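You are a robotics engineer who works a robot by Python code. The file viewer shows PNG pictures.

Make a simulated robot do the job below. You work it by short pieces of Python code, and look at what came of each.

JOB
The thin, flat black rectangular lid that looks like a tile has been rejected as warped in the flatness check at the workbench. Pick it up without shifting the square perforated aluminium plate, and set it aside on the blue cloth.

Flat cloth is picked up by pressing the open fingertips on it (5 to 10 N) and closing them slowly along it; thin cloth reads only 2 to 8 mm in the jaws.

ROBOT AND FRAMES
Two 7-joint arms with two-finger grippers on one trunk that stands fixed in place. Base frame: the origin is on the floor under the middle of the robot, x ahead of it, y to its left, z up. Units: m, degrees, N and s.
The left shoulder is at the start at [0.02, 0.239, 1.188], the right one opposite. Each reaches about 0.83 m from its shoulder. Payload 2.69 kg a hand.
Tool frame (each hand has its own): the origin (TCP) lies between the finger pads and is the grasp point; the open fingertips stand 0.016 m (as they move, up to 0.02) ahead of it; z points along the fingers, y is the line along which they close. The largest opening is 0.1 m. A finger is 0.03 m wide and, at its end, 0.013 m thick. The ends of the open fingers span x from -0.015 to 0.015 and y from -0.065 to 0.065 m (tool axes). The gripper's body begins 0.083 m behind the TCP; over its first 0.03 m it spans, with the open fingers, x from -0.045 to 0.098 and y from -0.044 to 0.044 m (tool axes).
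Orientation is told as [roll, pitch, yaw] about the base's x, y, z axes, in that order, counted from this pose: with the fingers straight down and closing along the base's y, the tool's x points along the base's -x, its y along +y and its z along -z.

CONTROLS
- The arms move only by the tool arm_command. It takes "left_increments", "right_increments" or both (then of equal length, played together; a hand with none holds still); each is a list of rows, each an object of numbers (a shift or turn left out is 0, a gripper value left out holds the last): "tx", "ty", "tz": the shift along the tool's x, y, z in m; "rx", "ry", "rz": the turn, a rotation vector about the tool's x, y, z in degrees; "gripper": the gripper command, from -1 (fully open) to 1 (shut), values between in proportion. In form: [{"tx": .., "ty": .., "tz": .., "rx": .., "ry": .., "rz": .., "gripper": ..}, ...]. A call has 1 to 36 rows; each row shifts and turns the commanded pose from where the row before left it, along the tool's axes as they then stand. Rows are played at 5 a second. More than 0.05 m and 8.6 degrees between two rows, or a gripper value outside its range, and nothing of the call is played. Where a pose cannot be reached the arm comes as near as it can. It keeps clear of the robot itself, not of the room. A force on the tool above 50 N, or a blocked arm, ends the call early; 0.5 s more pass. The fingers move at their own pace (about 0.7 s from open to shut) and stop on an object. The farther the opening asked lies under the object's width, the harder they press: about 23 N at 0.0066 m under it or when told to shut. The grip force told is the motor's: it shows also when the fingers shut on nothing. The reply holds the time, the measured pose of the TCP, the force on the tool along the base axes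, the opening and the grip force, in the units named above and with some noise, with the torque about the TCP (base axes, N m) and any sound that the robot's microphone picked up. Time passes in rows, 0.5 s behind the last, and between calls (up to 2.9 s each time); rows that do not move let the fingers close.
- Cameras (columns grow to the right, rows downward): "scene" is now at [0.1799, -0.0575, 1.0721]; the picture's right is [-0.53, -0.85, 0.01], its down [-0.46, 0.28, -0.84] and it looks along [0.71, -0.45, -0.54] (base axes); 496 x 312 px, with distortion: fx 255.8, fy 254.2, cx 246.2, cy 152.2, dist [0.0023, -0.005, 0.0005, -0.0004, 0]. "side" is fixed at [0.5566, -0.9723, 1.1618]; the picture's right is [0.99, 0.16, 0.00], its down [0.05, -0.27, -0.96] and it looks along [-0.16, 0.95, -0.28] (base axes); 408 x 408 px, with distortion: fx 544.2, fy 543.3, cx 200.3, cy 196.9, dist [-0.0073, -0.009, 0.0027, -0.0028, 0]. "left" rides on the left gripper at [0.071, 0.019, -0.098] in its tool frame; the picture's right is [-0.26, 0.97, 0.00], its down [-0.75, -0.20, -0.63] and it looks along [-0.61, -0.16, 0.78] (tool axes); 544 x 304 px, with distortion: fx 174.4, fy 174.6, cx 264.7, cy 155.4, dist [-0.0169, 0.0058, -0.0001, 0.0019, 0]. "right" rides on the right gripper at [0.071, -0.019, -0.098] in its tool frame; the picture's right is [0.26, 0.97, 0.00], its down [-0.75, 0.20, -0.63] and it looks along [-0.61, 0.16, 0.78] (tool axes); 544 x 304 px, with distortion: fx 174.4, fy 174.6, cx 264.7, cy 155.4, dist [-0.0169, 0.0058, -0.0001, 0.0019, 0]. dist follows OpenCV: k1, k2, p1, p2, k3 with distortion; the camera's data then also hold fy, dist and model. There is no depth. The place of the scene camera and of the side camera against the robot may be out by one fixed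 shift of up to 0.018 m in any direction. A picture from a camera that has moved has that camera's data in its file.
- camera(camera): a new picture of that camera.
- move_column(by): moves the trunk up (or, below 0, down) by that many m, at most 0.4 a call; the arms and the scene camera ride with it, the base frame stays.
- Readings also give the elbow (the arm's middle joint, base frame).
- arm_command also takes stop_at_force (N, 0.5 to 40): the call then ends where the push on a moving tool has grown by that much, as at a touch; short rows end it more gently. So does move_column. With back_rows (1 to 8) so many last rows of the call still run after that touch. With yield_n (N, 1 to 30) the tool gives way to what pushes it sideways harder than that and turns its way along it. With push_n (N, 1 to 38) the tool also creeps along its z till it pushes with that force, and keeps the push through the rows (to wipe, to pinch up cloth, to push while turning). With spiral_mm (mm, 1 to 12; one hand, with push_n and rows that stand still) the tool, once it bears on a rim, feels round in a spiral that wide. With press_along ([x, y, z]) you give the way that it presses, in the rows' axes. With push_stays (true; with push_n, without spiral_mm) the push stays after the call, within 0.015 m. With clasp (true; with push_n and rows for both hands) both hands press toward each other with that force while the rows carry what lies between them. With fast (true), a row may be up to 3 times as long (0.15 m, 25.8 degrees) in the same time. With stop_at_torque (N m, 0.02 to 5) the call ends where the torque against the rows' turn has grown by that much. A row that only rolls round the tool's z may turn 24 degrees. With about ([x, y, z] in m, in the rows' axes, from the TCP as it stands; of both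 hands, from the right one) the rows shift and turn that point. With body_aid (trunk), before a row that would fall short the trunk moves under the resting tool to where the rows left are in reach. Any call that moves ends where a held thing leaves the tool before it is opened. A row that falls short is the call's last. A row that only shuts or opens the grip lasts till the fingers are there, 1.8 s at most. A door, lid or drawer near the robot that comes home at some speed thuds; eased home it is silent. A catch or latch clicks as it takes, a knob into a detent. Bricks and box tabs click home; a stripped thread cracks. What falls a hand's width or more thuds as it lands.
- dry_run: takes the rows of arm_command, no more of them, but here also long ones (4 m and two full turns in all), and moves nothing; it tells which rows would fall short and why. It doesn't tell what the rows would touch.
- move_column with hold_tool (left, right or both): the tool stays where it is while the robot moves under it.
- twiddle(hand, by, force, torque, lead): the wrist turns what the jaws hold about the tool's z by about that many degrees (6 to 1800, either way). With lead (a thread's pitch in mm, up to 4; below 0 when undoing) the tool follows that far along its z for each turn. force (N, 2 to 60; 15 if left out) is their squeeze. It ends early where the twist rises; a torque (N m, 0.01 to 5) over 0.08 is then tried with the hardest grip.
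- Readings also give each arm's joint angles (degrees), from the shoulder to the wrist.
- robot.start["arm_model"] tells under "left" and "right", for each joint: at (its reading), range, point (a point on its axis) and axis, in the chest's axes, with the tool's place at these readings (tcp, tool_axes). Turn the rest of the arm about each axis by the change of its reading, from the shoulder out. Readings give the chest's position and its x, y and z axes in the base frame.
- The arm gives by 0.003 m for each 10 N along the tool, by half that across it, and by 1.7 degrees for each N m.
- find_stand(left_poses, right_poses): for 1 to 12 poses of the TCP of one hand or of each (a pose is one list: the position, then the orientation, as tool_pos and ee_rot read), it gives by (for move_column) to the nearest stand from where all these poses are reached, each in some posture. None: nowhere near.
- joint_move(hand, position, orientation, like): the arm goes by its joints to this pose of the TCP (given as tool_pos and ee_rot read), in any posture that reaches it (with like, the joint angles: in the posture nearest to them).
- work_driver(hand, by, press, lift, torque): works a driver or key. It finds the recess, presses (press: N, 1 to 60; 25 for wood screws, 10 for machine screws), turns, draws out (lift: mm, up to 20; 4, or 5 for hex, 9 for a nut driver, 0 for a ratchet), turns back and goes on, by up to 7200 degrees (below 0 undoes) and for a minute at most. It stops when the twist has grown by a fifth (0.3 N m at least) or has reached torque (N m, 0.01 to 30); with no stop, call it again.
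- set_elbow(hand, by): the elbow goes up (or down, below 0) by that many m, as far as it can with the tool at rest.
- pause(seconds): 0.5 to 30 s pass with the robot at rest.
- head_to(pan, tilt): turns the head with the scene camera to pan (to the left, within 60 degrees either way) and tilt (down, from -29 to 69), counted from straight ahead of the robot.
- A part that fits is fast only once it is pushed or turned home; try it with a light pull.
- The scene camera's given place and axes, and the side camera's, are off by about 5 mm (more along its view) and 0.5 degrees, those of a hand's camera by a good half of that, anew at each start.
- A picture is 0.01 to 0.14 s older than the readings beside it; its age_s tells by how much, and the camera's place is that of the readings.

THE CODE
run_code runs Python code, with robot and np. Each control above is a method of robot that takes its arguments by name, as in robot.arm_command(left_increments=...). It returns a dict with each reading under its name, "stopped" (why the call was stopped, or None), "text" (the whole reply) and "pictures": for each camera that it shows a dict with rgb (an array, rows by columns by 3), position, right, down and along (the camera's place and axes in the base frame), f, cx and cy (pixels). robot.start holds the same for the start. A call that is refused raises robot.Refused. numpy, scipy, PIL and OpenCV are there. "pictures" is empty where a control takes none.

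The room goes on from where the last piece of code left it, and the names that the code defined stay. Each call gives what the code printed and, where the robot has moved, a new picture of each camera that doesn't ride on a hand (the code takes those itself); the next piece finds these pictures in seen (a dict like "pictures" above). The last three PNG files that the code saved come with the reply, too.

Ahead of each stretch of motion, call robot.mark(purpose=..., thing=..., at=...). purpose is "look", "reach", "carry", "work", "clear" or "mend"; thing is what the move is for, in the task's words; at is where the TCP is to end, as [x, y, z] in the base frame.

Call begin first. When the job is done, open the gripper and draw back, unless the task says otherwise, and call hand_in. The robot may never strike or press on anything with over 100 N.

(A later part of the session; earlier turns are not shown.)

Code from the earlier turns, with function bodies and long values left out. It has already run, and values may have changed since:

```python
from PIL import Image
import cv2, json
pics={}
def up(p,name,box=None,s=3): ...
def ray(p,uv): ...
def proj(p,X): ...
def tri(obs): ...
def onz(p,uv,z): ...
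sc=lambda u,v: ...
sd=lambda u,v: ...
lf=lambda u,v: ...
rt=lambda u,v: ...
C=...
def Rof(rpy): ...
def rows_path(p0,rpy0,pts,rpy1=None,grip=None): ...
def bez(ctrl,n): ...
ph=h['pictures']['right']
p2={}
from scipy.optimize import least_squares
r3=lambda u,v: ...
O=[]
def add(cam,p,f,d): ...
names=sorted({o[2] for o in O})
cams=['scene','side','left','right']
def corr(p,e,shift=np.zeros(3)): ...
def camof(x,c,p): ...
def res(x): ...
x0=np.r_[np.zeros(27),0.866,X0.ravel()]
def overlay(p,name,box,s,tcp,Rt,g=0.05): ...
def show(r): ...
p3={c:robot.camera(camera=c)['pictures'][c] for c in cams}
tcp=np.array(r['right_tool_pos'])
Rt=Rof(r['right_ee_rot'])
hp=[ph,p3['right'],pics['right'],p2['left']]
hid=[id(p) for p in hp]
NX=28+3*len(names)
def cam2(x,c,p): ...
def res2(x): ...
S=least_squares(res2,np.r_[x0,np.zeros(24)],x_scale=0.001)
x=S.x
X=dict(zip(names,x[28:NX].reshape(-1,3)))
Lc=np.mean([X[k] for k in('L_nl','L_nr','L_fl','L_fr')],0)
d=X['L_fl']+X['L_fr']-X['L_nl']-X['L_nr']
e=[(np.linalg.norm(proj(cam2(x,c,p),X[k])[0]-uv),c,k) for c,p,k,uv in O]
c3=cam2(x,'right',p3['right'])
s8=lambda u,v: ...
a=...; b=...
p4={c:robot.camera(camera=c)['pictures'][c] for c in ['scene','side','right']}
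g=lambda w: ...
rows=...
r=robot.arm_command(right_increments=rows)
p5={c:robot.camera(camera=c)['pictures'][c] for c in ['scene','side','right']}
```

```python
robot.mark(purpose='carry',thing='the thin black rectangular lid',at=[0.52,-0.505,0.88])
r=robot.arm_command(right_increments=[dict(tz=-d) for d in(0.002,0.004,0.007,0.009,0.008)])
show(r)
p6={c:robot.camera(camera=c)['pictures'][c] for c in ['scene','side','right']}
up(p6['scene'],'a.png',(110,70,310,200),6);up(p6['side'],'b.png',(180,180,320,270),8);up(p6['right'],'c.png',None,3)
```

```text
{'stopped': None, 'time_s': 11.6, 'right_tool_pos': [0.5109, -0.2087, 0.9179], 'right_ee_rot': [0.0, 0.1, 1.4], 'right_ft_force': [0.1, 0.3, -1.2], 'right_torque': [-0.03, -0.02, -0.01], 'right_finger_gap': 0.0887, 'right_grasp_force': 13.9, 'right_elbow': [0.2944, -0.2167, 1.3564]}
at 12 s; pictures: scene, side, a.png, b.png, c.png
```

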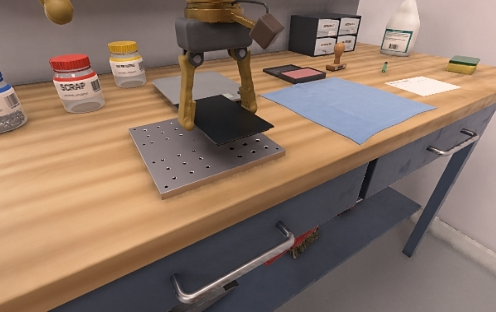

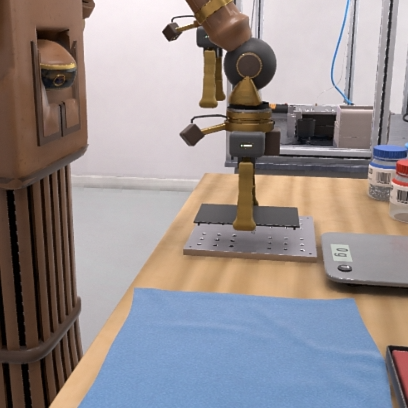

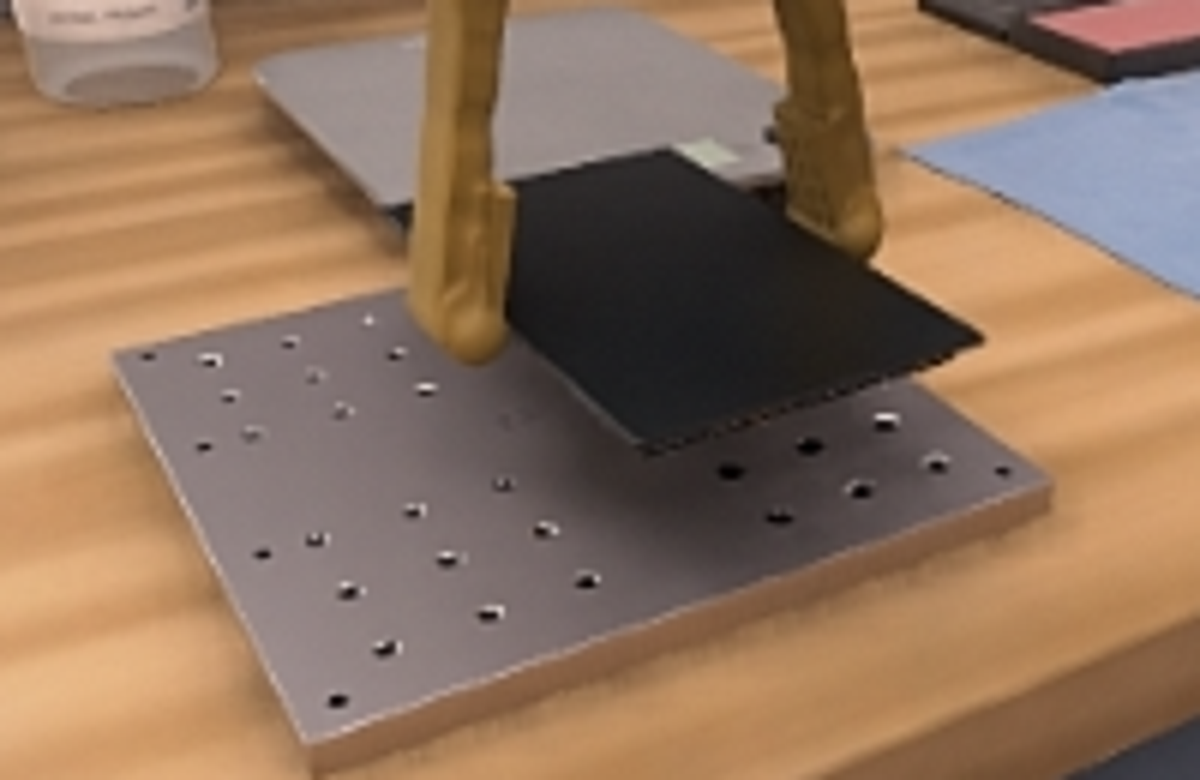

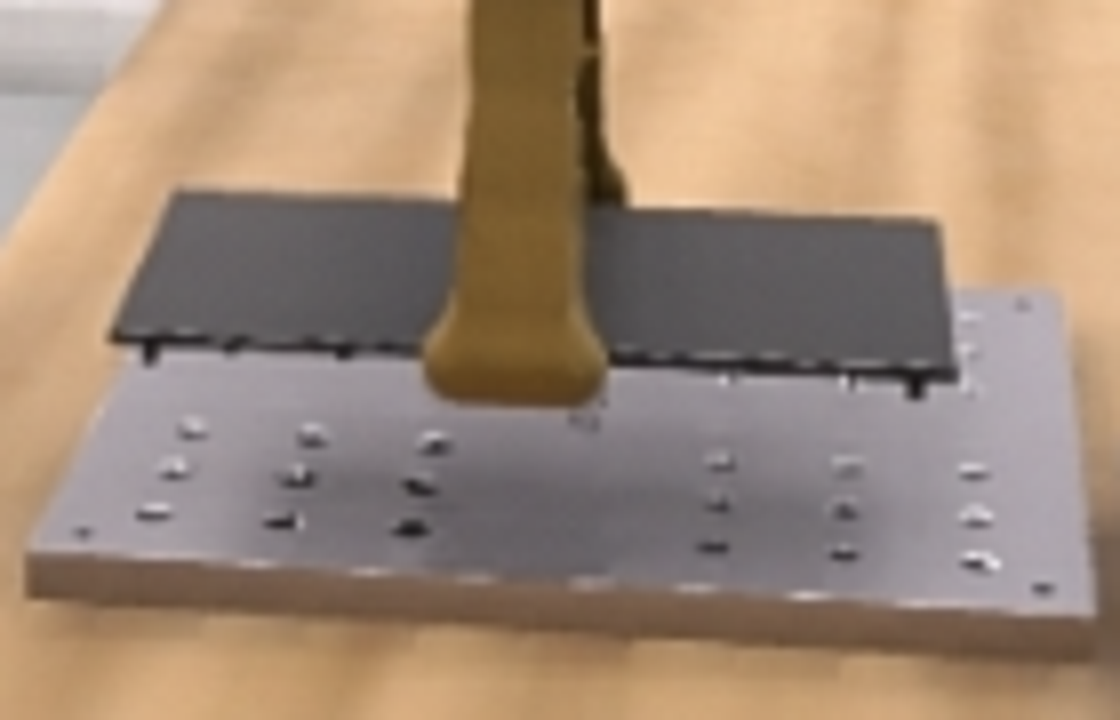

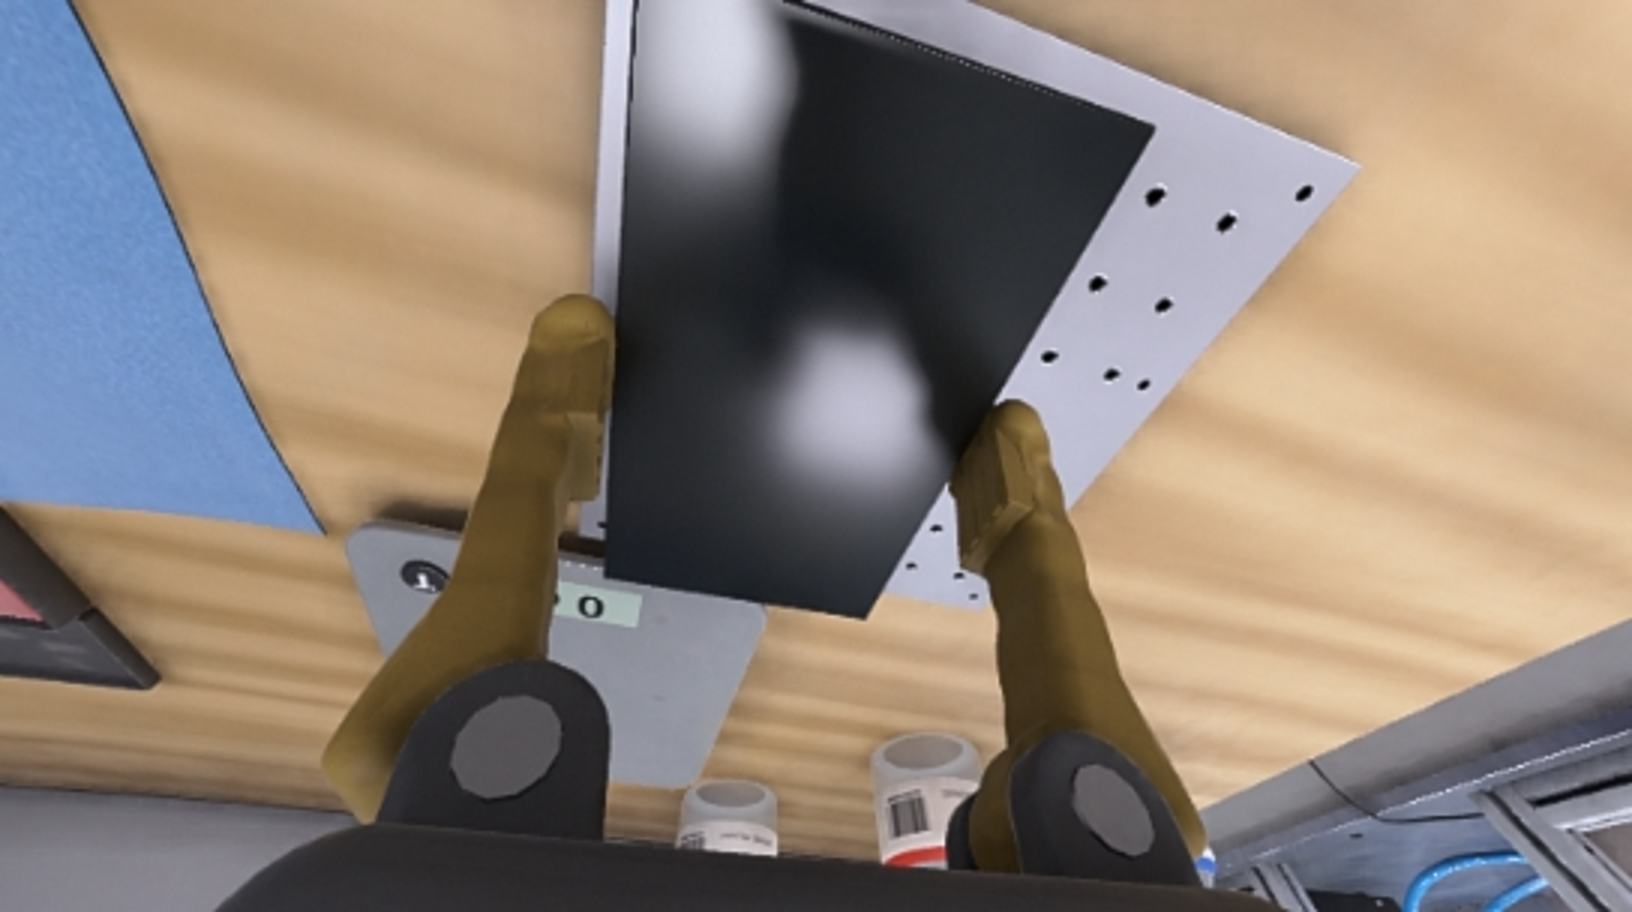

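```python
robot.mark(purpose='carry',thing='the thin black rectangular lid',at=[0.52,-0.505,0.881])
p0=np.array(r['right_tool_pos']);tg=np.array([0.52,-0.505,0.893])
r=robot.arm_command(right_increments=rows_path(p0,r['right_ee_rot'],bez([p0,[0.511,-0.25,0.95],[0.52,-0.50,0.95],tg],15),[0,0,1.4]))
show(r)
p7={c:robot.camera(camera=c)['pictures'][c] for c in ['scene','side','right']}
up(p7['scene'],'a.png',(250,40,450,170),6);up(p7['side'],'b.png',(70,230,400,408),4);up(p7['right'],'c.png',None,3)
```

```text
{'stopped': None, 'time_s': 15.3, 'right_tool_pos': [0.5187, -0.5052, 0.8918], 'right_ee_rot': [0.1, 0.0, 1.4], 'right_ft_force': [-0.8, 0.0, -1.1], 'right_torque': [0.05, -0.01, -0.01], 'right_finger_gap': 0.0887, 'right_grasp_force': 14.1, 'right_elbow': [0.2822, -0.4011, 1.2822]}
at 15 s; pictures: scene, side, a.png, b.png, c.png
```

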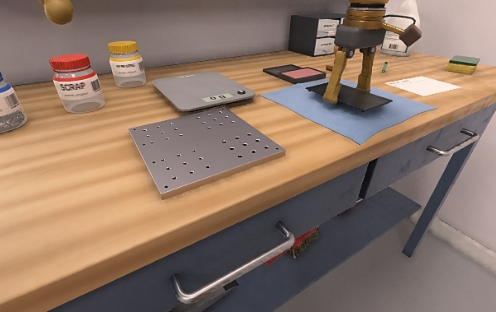

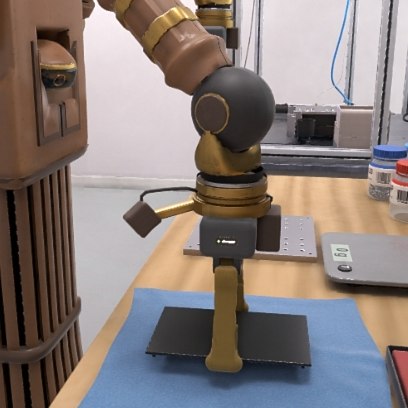

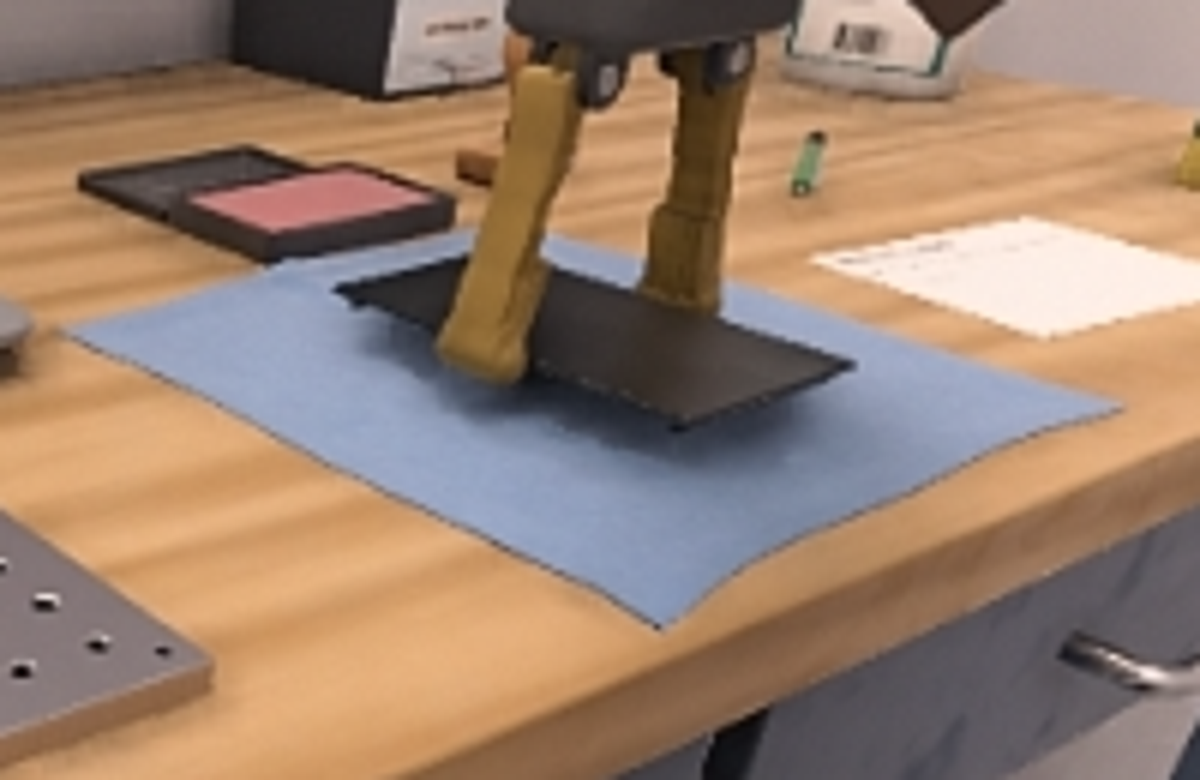

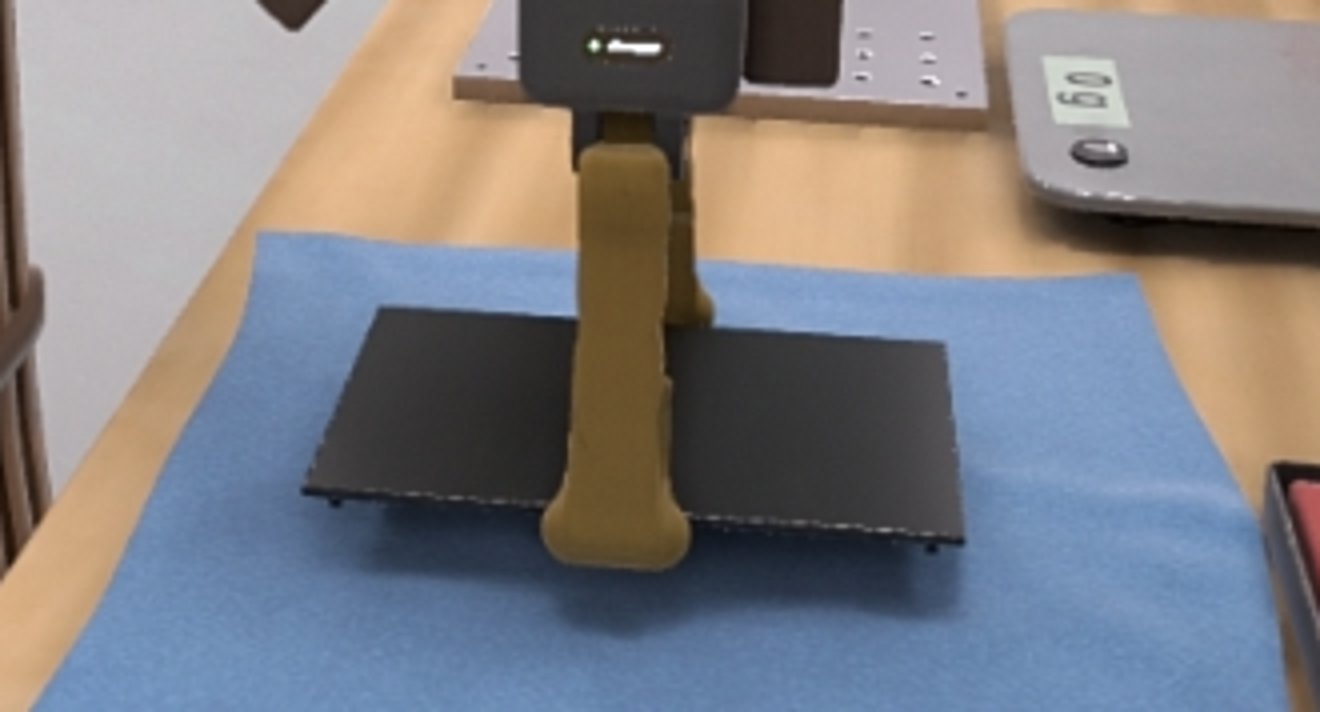

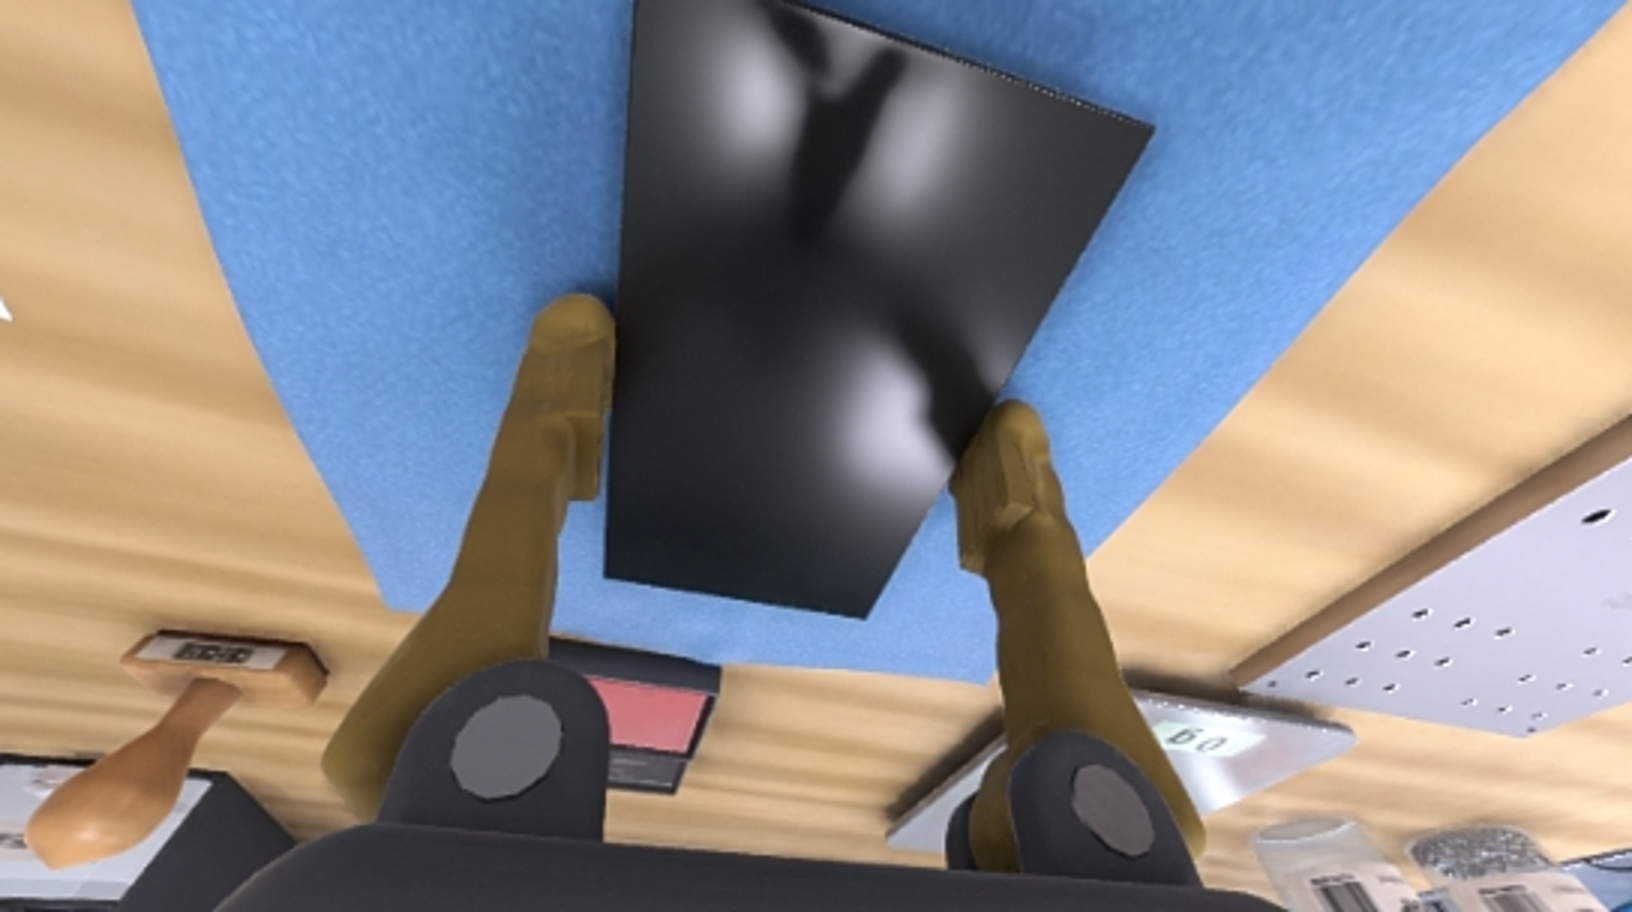

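```python
robot.mark(purpose='carry',thing='the thin black rectangular lid',at=[0.519,-0.505,0.880])
r=robot.arm_command(right_increments=[dict(tz=d) for d in [0.003,0.003,0.002]+[0.001]*9],stop_at_force=2.5)
show(r)
p8={c:robot.camera(camera=c)['pictures'][c] for c in ['scene','side']}
up(p8['scene'],'a.png',(250,40,450,170),6);up(p8['side'],'b.png',(70,230,400,408),4)
```

```text
{'stopped': "stopped in row 10 (right hand): the force on the tool changed by as much as was asked; the commanded pose now lies on the row's line, as far along as the tool got", 'time_s': 17.8, 'right_tool_pos': [0.5188, -0.5039, 0.8785], 'right_ee_rot': [0.1, 0.1, 1.4], 'right_ft_force': [0.1, -0.4, 0.0], 'right_torque': [0.02, -0.01, 0.01], 'right_finger_gap': 0.0887, 'right_grasp_force': 13.3, 'right_elbow': [0.2875, -0.4001, 1.2761]}
at 18 s; pictures: scene, side, a.png, b.png
```

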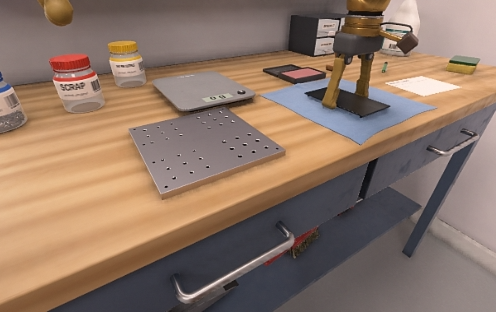

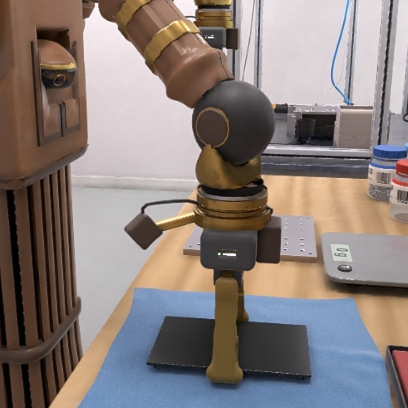

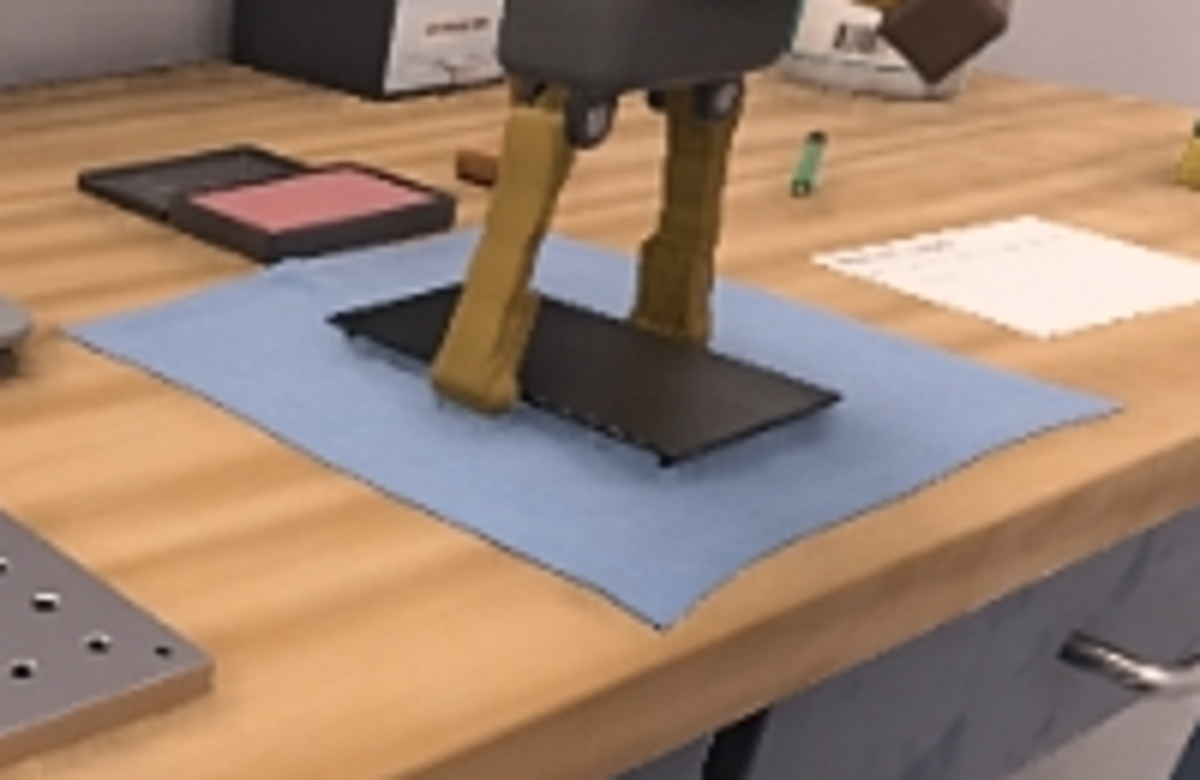

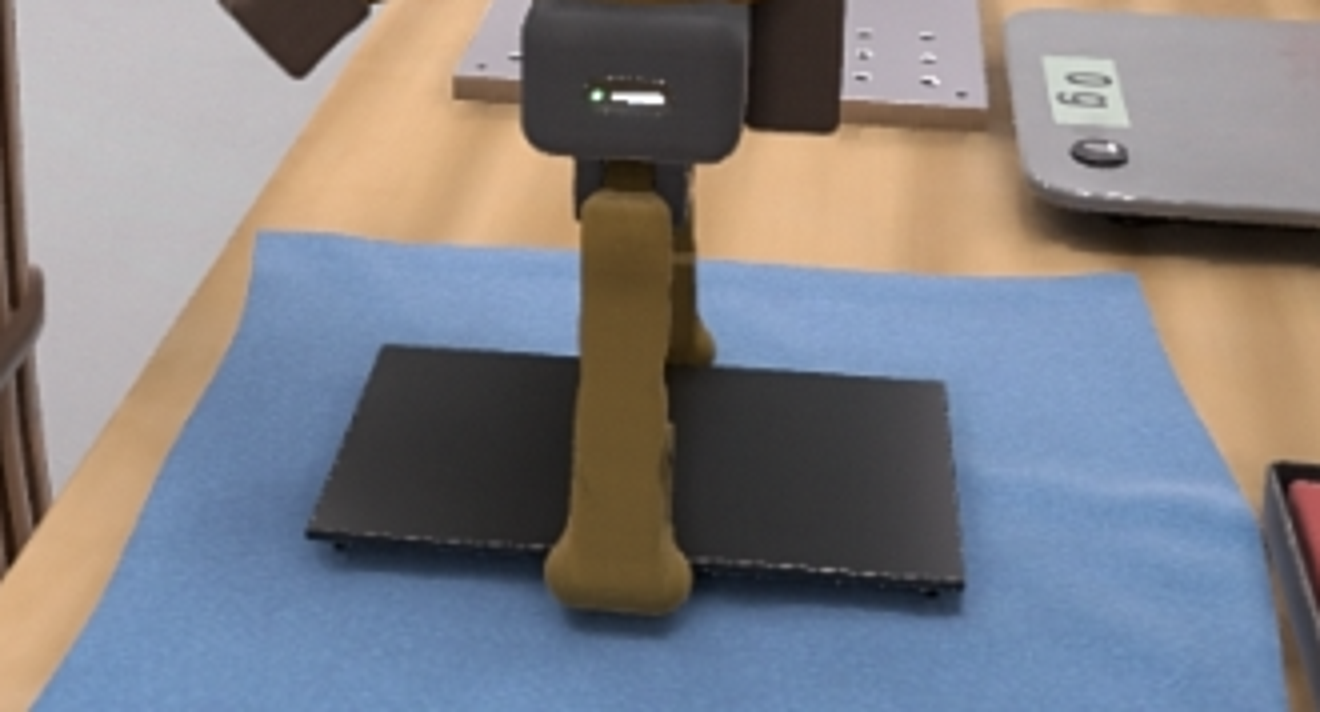

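```python
p0=np.array(r['right_tool_pos']);tg=np.array([0.49,-0.50,1.02])
robot.mark(purpose='clear',thing='the thin black rectangular lid',at=tg.tolist())
rows=[dict(gripper=-1.0),dict()]+rows_path(p0,r['right_ee_rot'],bez([p0,p0+[0,0,0.09],tg],9),None,-1)
r=robot.arm_command(right_increments=rows)
show(r);print([l for l in r['text'].splitlines() if 'sound' in l or 'heard' in l])
p9={c:robot.camera(camera=c)['pictures'][c] for c in ['scene','side','right']}
Image.fromarray(np.vstack([pics['scene']['rgb'],p9['scene']['rgb']])).resize((992,1248),Image.BICUBIC).save('a.png')
up(p9['side'],'b.png',(70,170,408,408),4);up(p9['right'],'c.png',None,3)
# plate shift, start against now (pixels), at three corners
for (u,v) in[(163,190),(280,150),(133,130)]:
    A=cv2.cvtColor(pics['scene']['rgb'],cv2.COLOR_RGB2GRAY);B=cv2.cvtColor(p9['scene']['rgb'],cv2.COLOR_RGB2GRAY)
    q,s_,e=cv2.calcOpticalFlowPyrLK(A,B,np.float32([[[u,v]]]),None,winSize=(15,15),maxLevel=0);print(q.ravel()-[u,v])
```

```text
{'stopped': None, 'time_s': 20.8, 'right_tool_pos': [0.4901, -0.5011, 1.0197], 'right_ee_rot': [0.2, -0.1, 1.3], 'right_ft_force': [0.4, -0.2, -0.7], 'right_torque': [-0.02, -0.02, 0.01], 'right_finger_gap': 0.0998, 'right_grasp_force': 0.1, 'right_elbow': [0.232, -0.3942, 1.3784]}
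[]
[ 0.2863 -0.0264]
[0.1329 0.0105]
[ 0.0636 -0.0059]
at 21 s; pictures: scene, side, a.png, b.png, c.png
```

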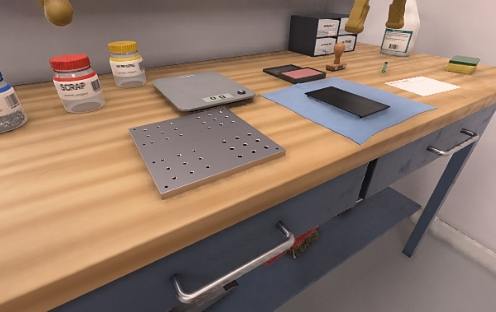

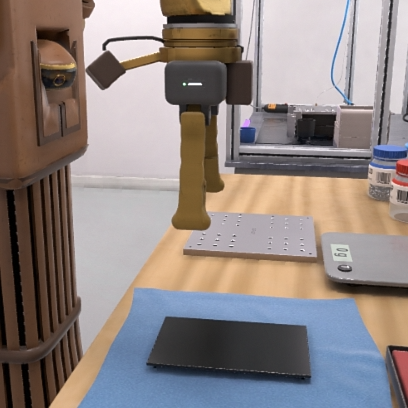

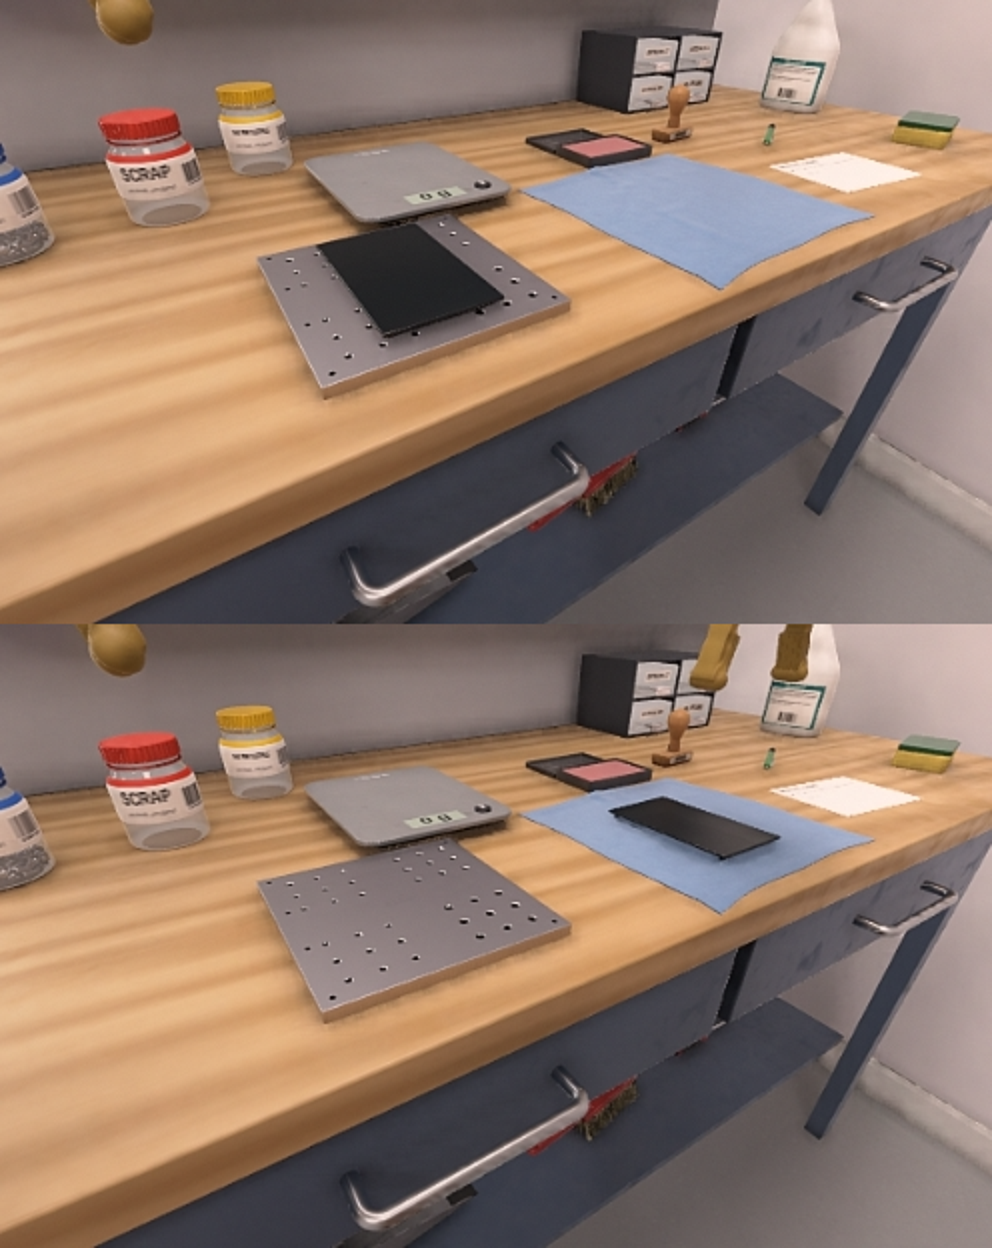

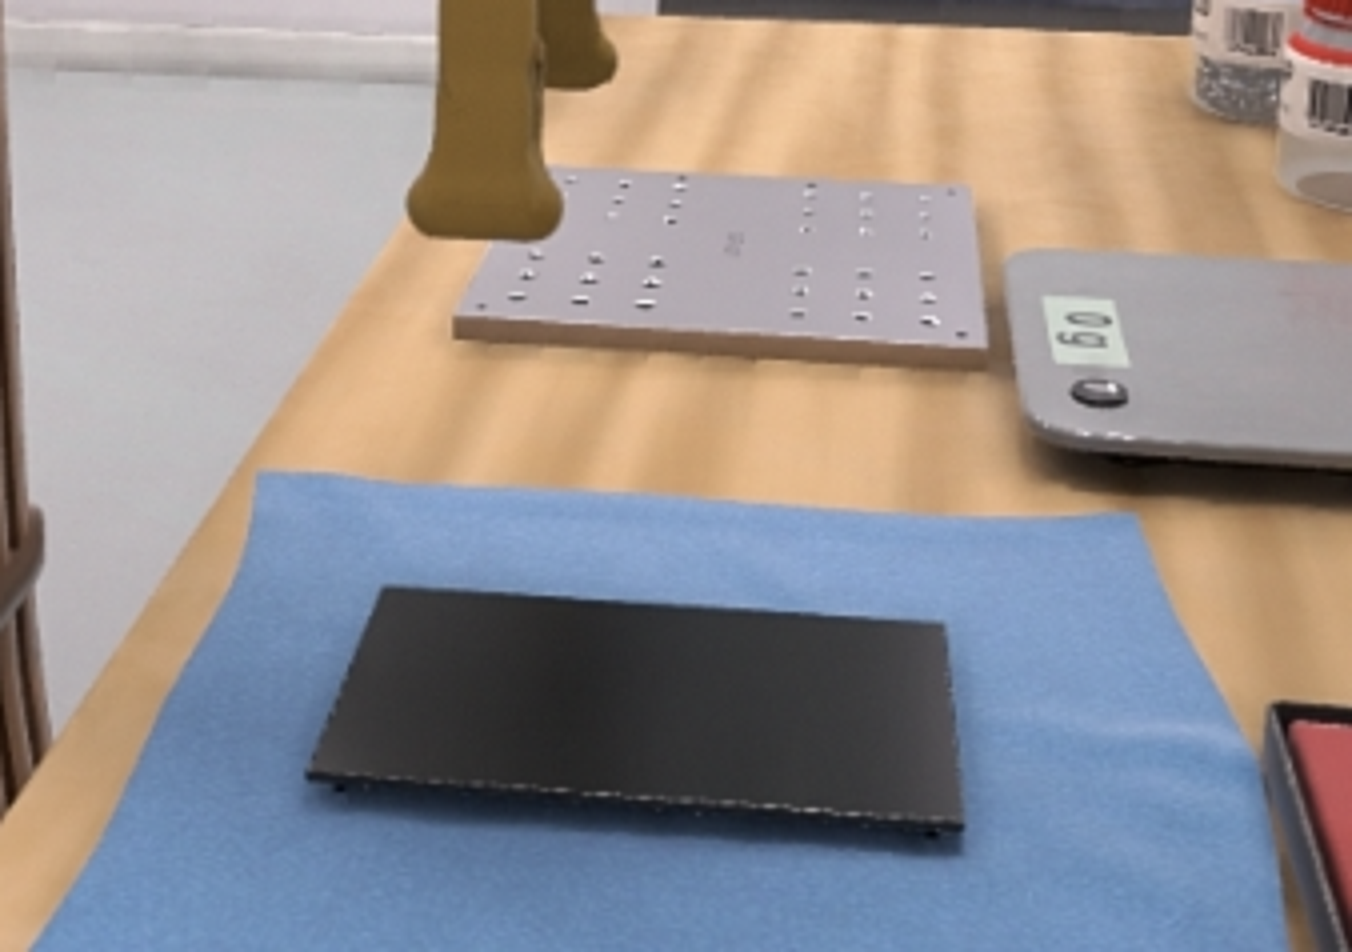

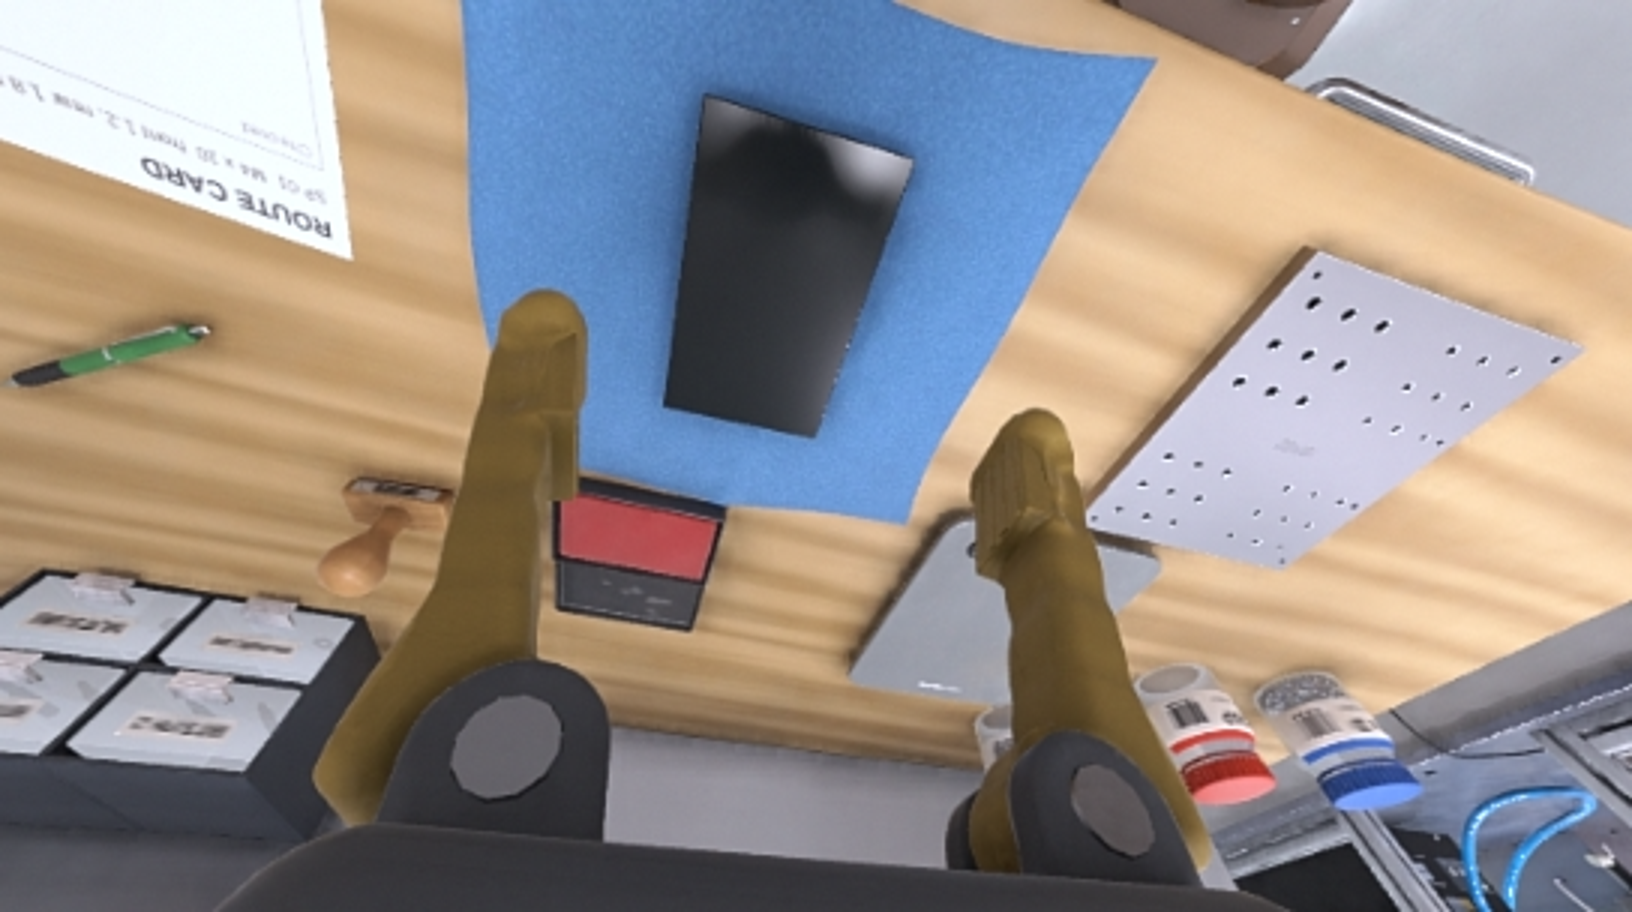

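Request:
hand_in()

```text
Handed in.
```

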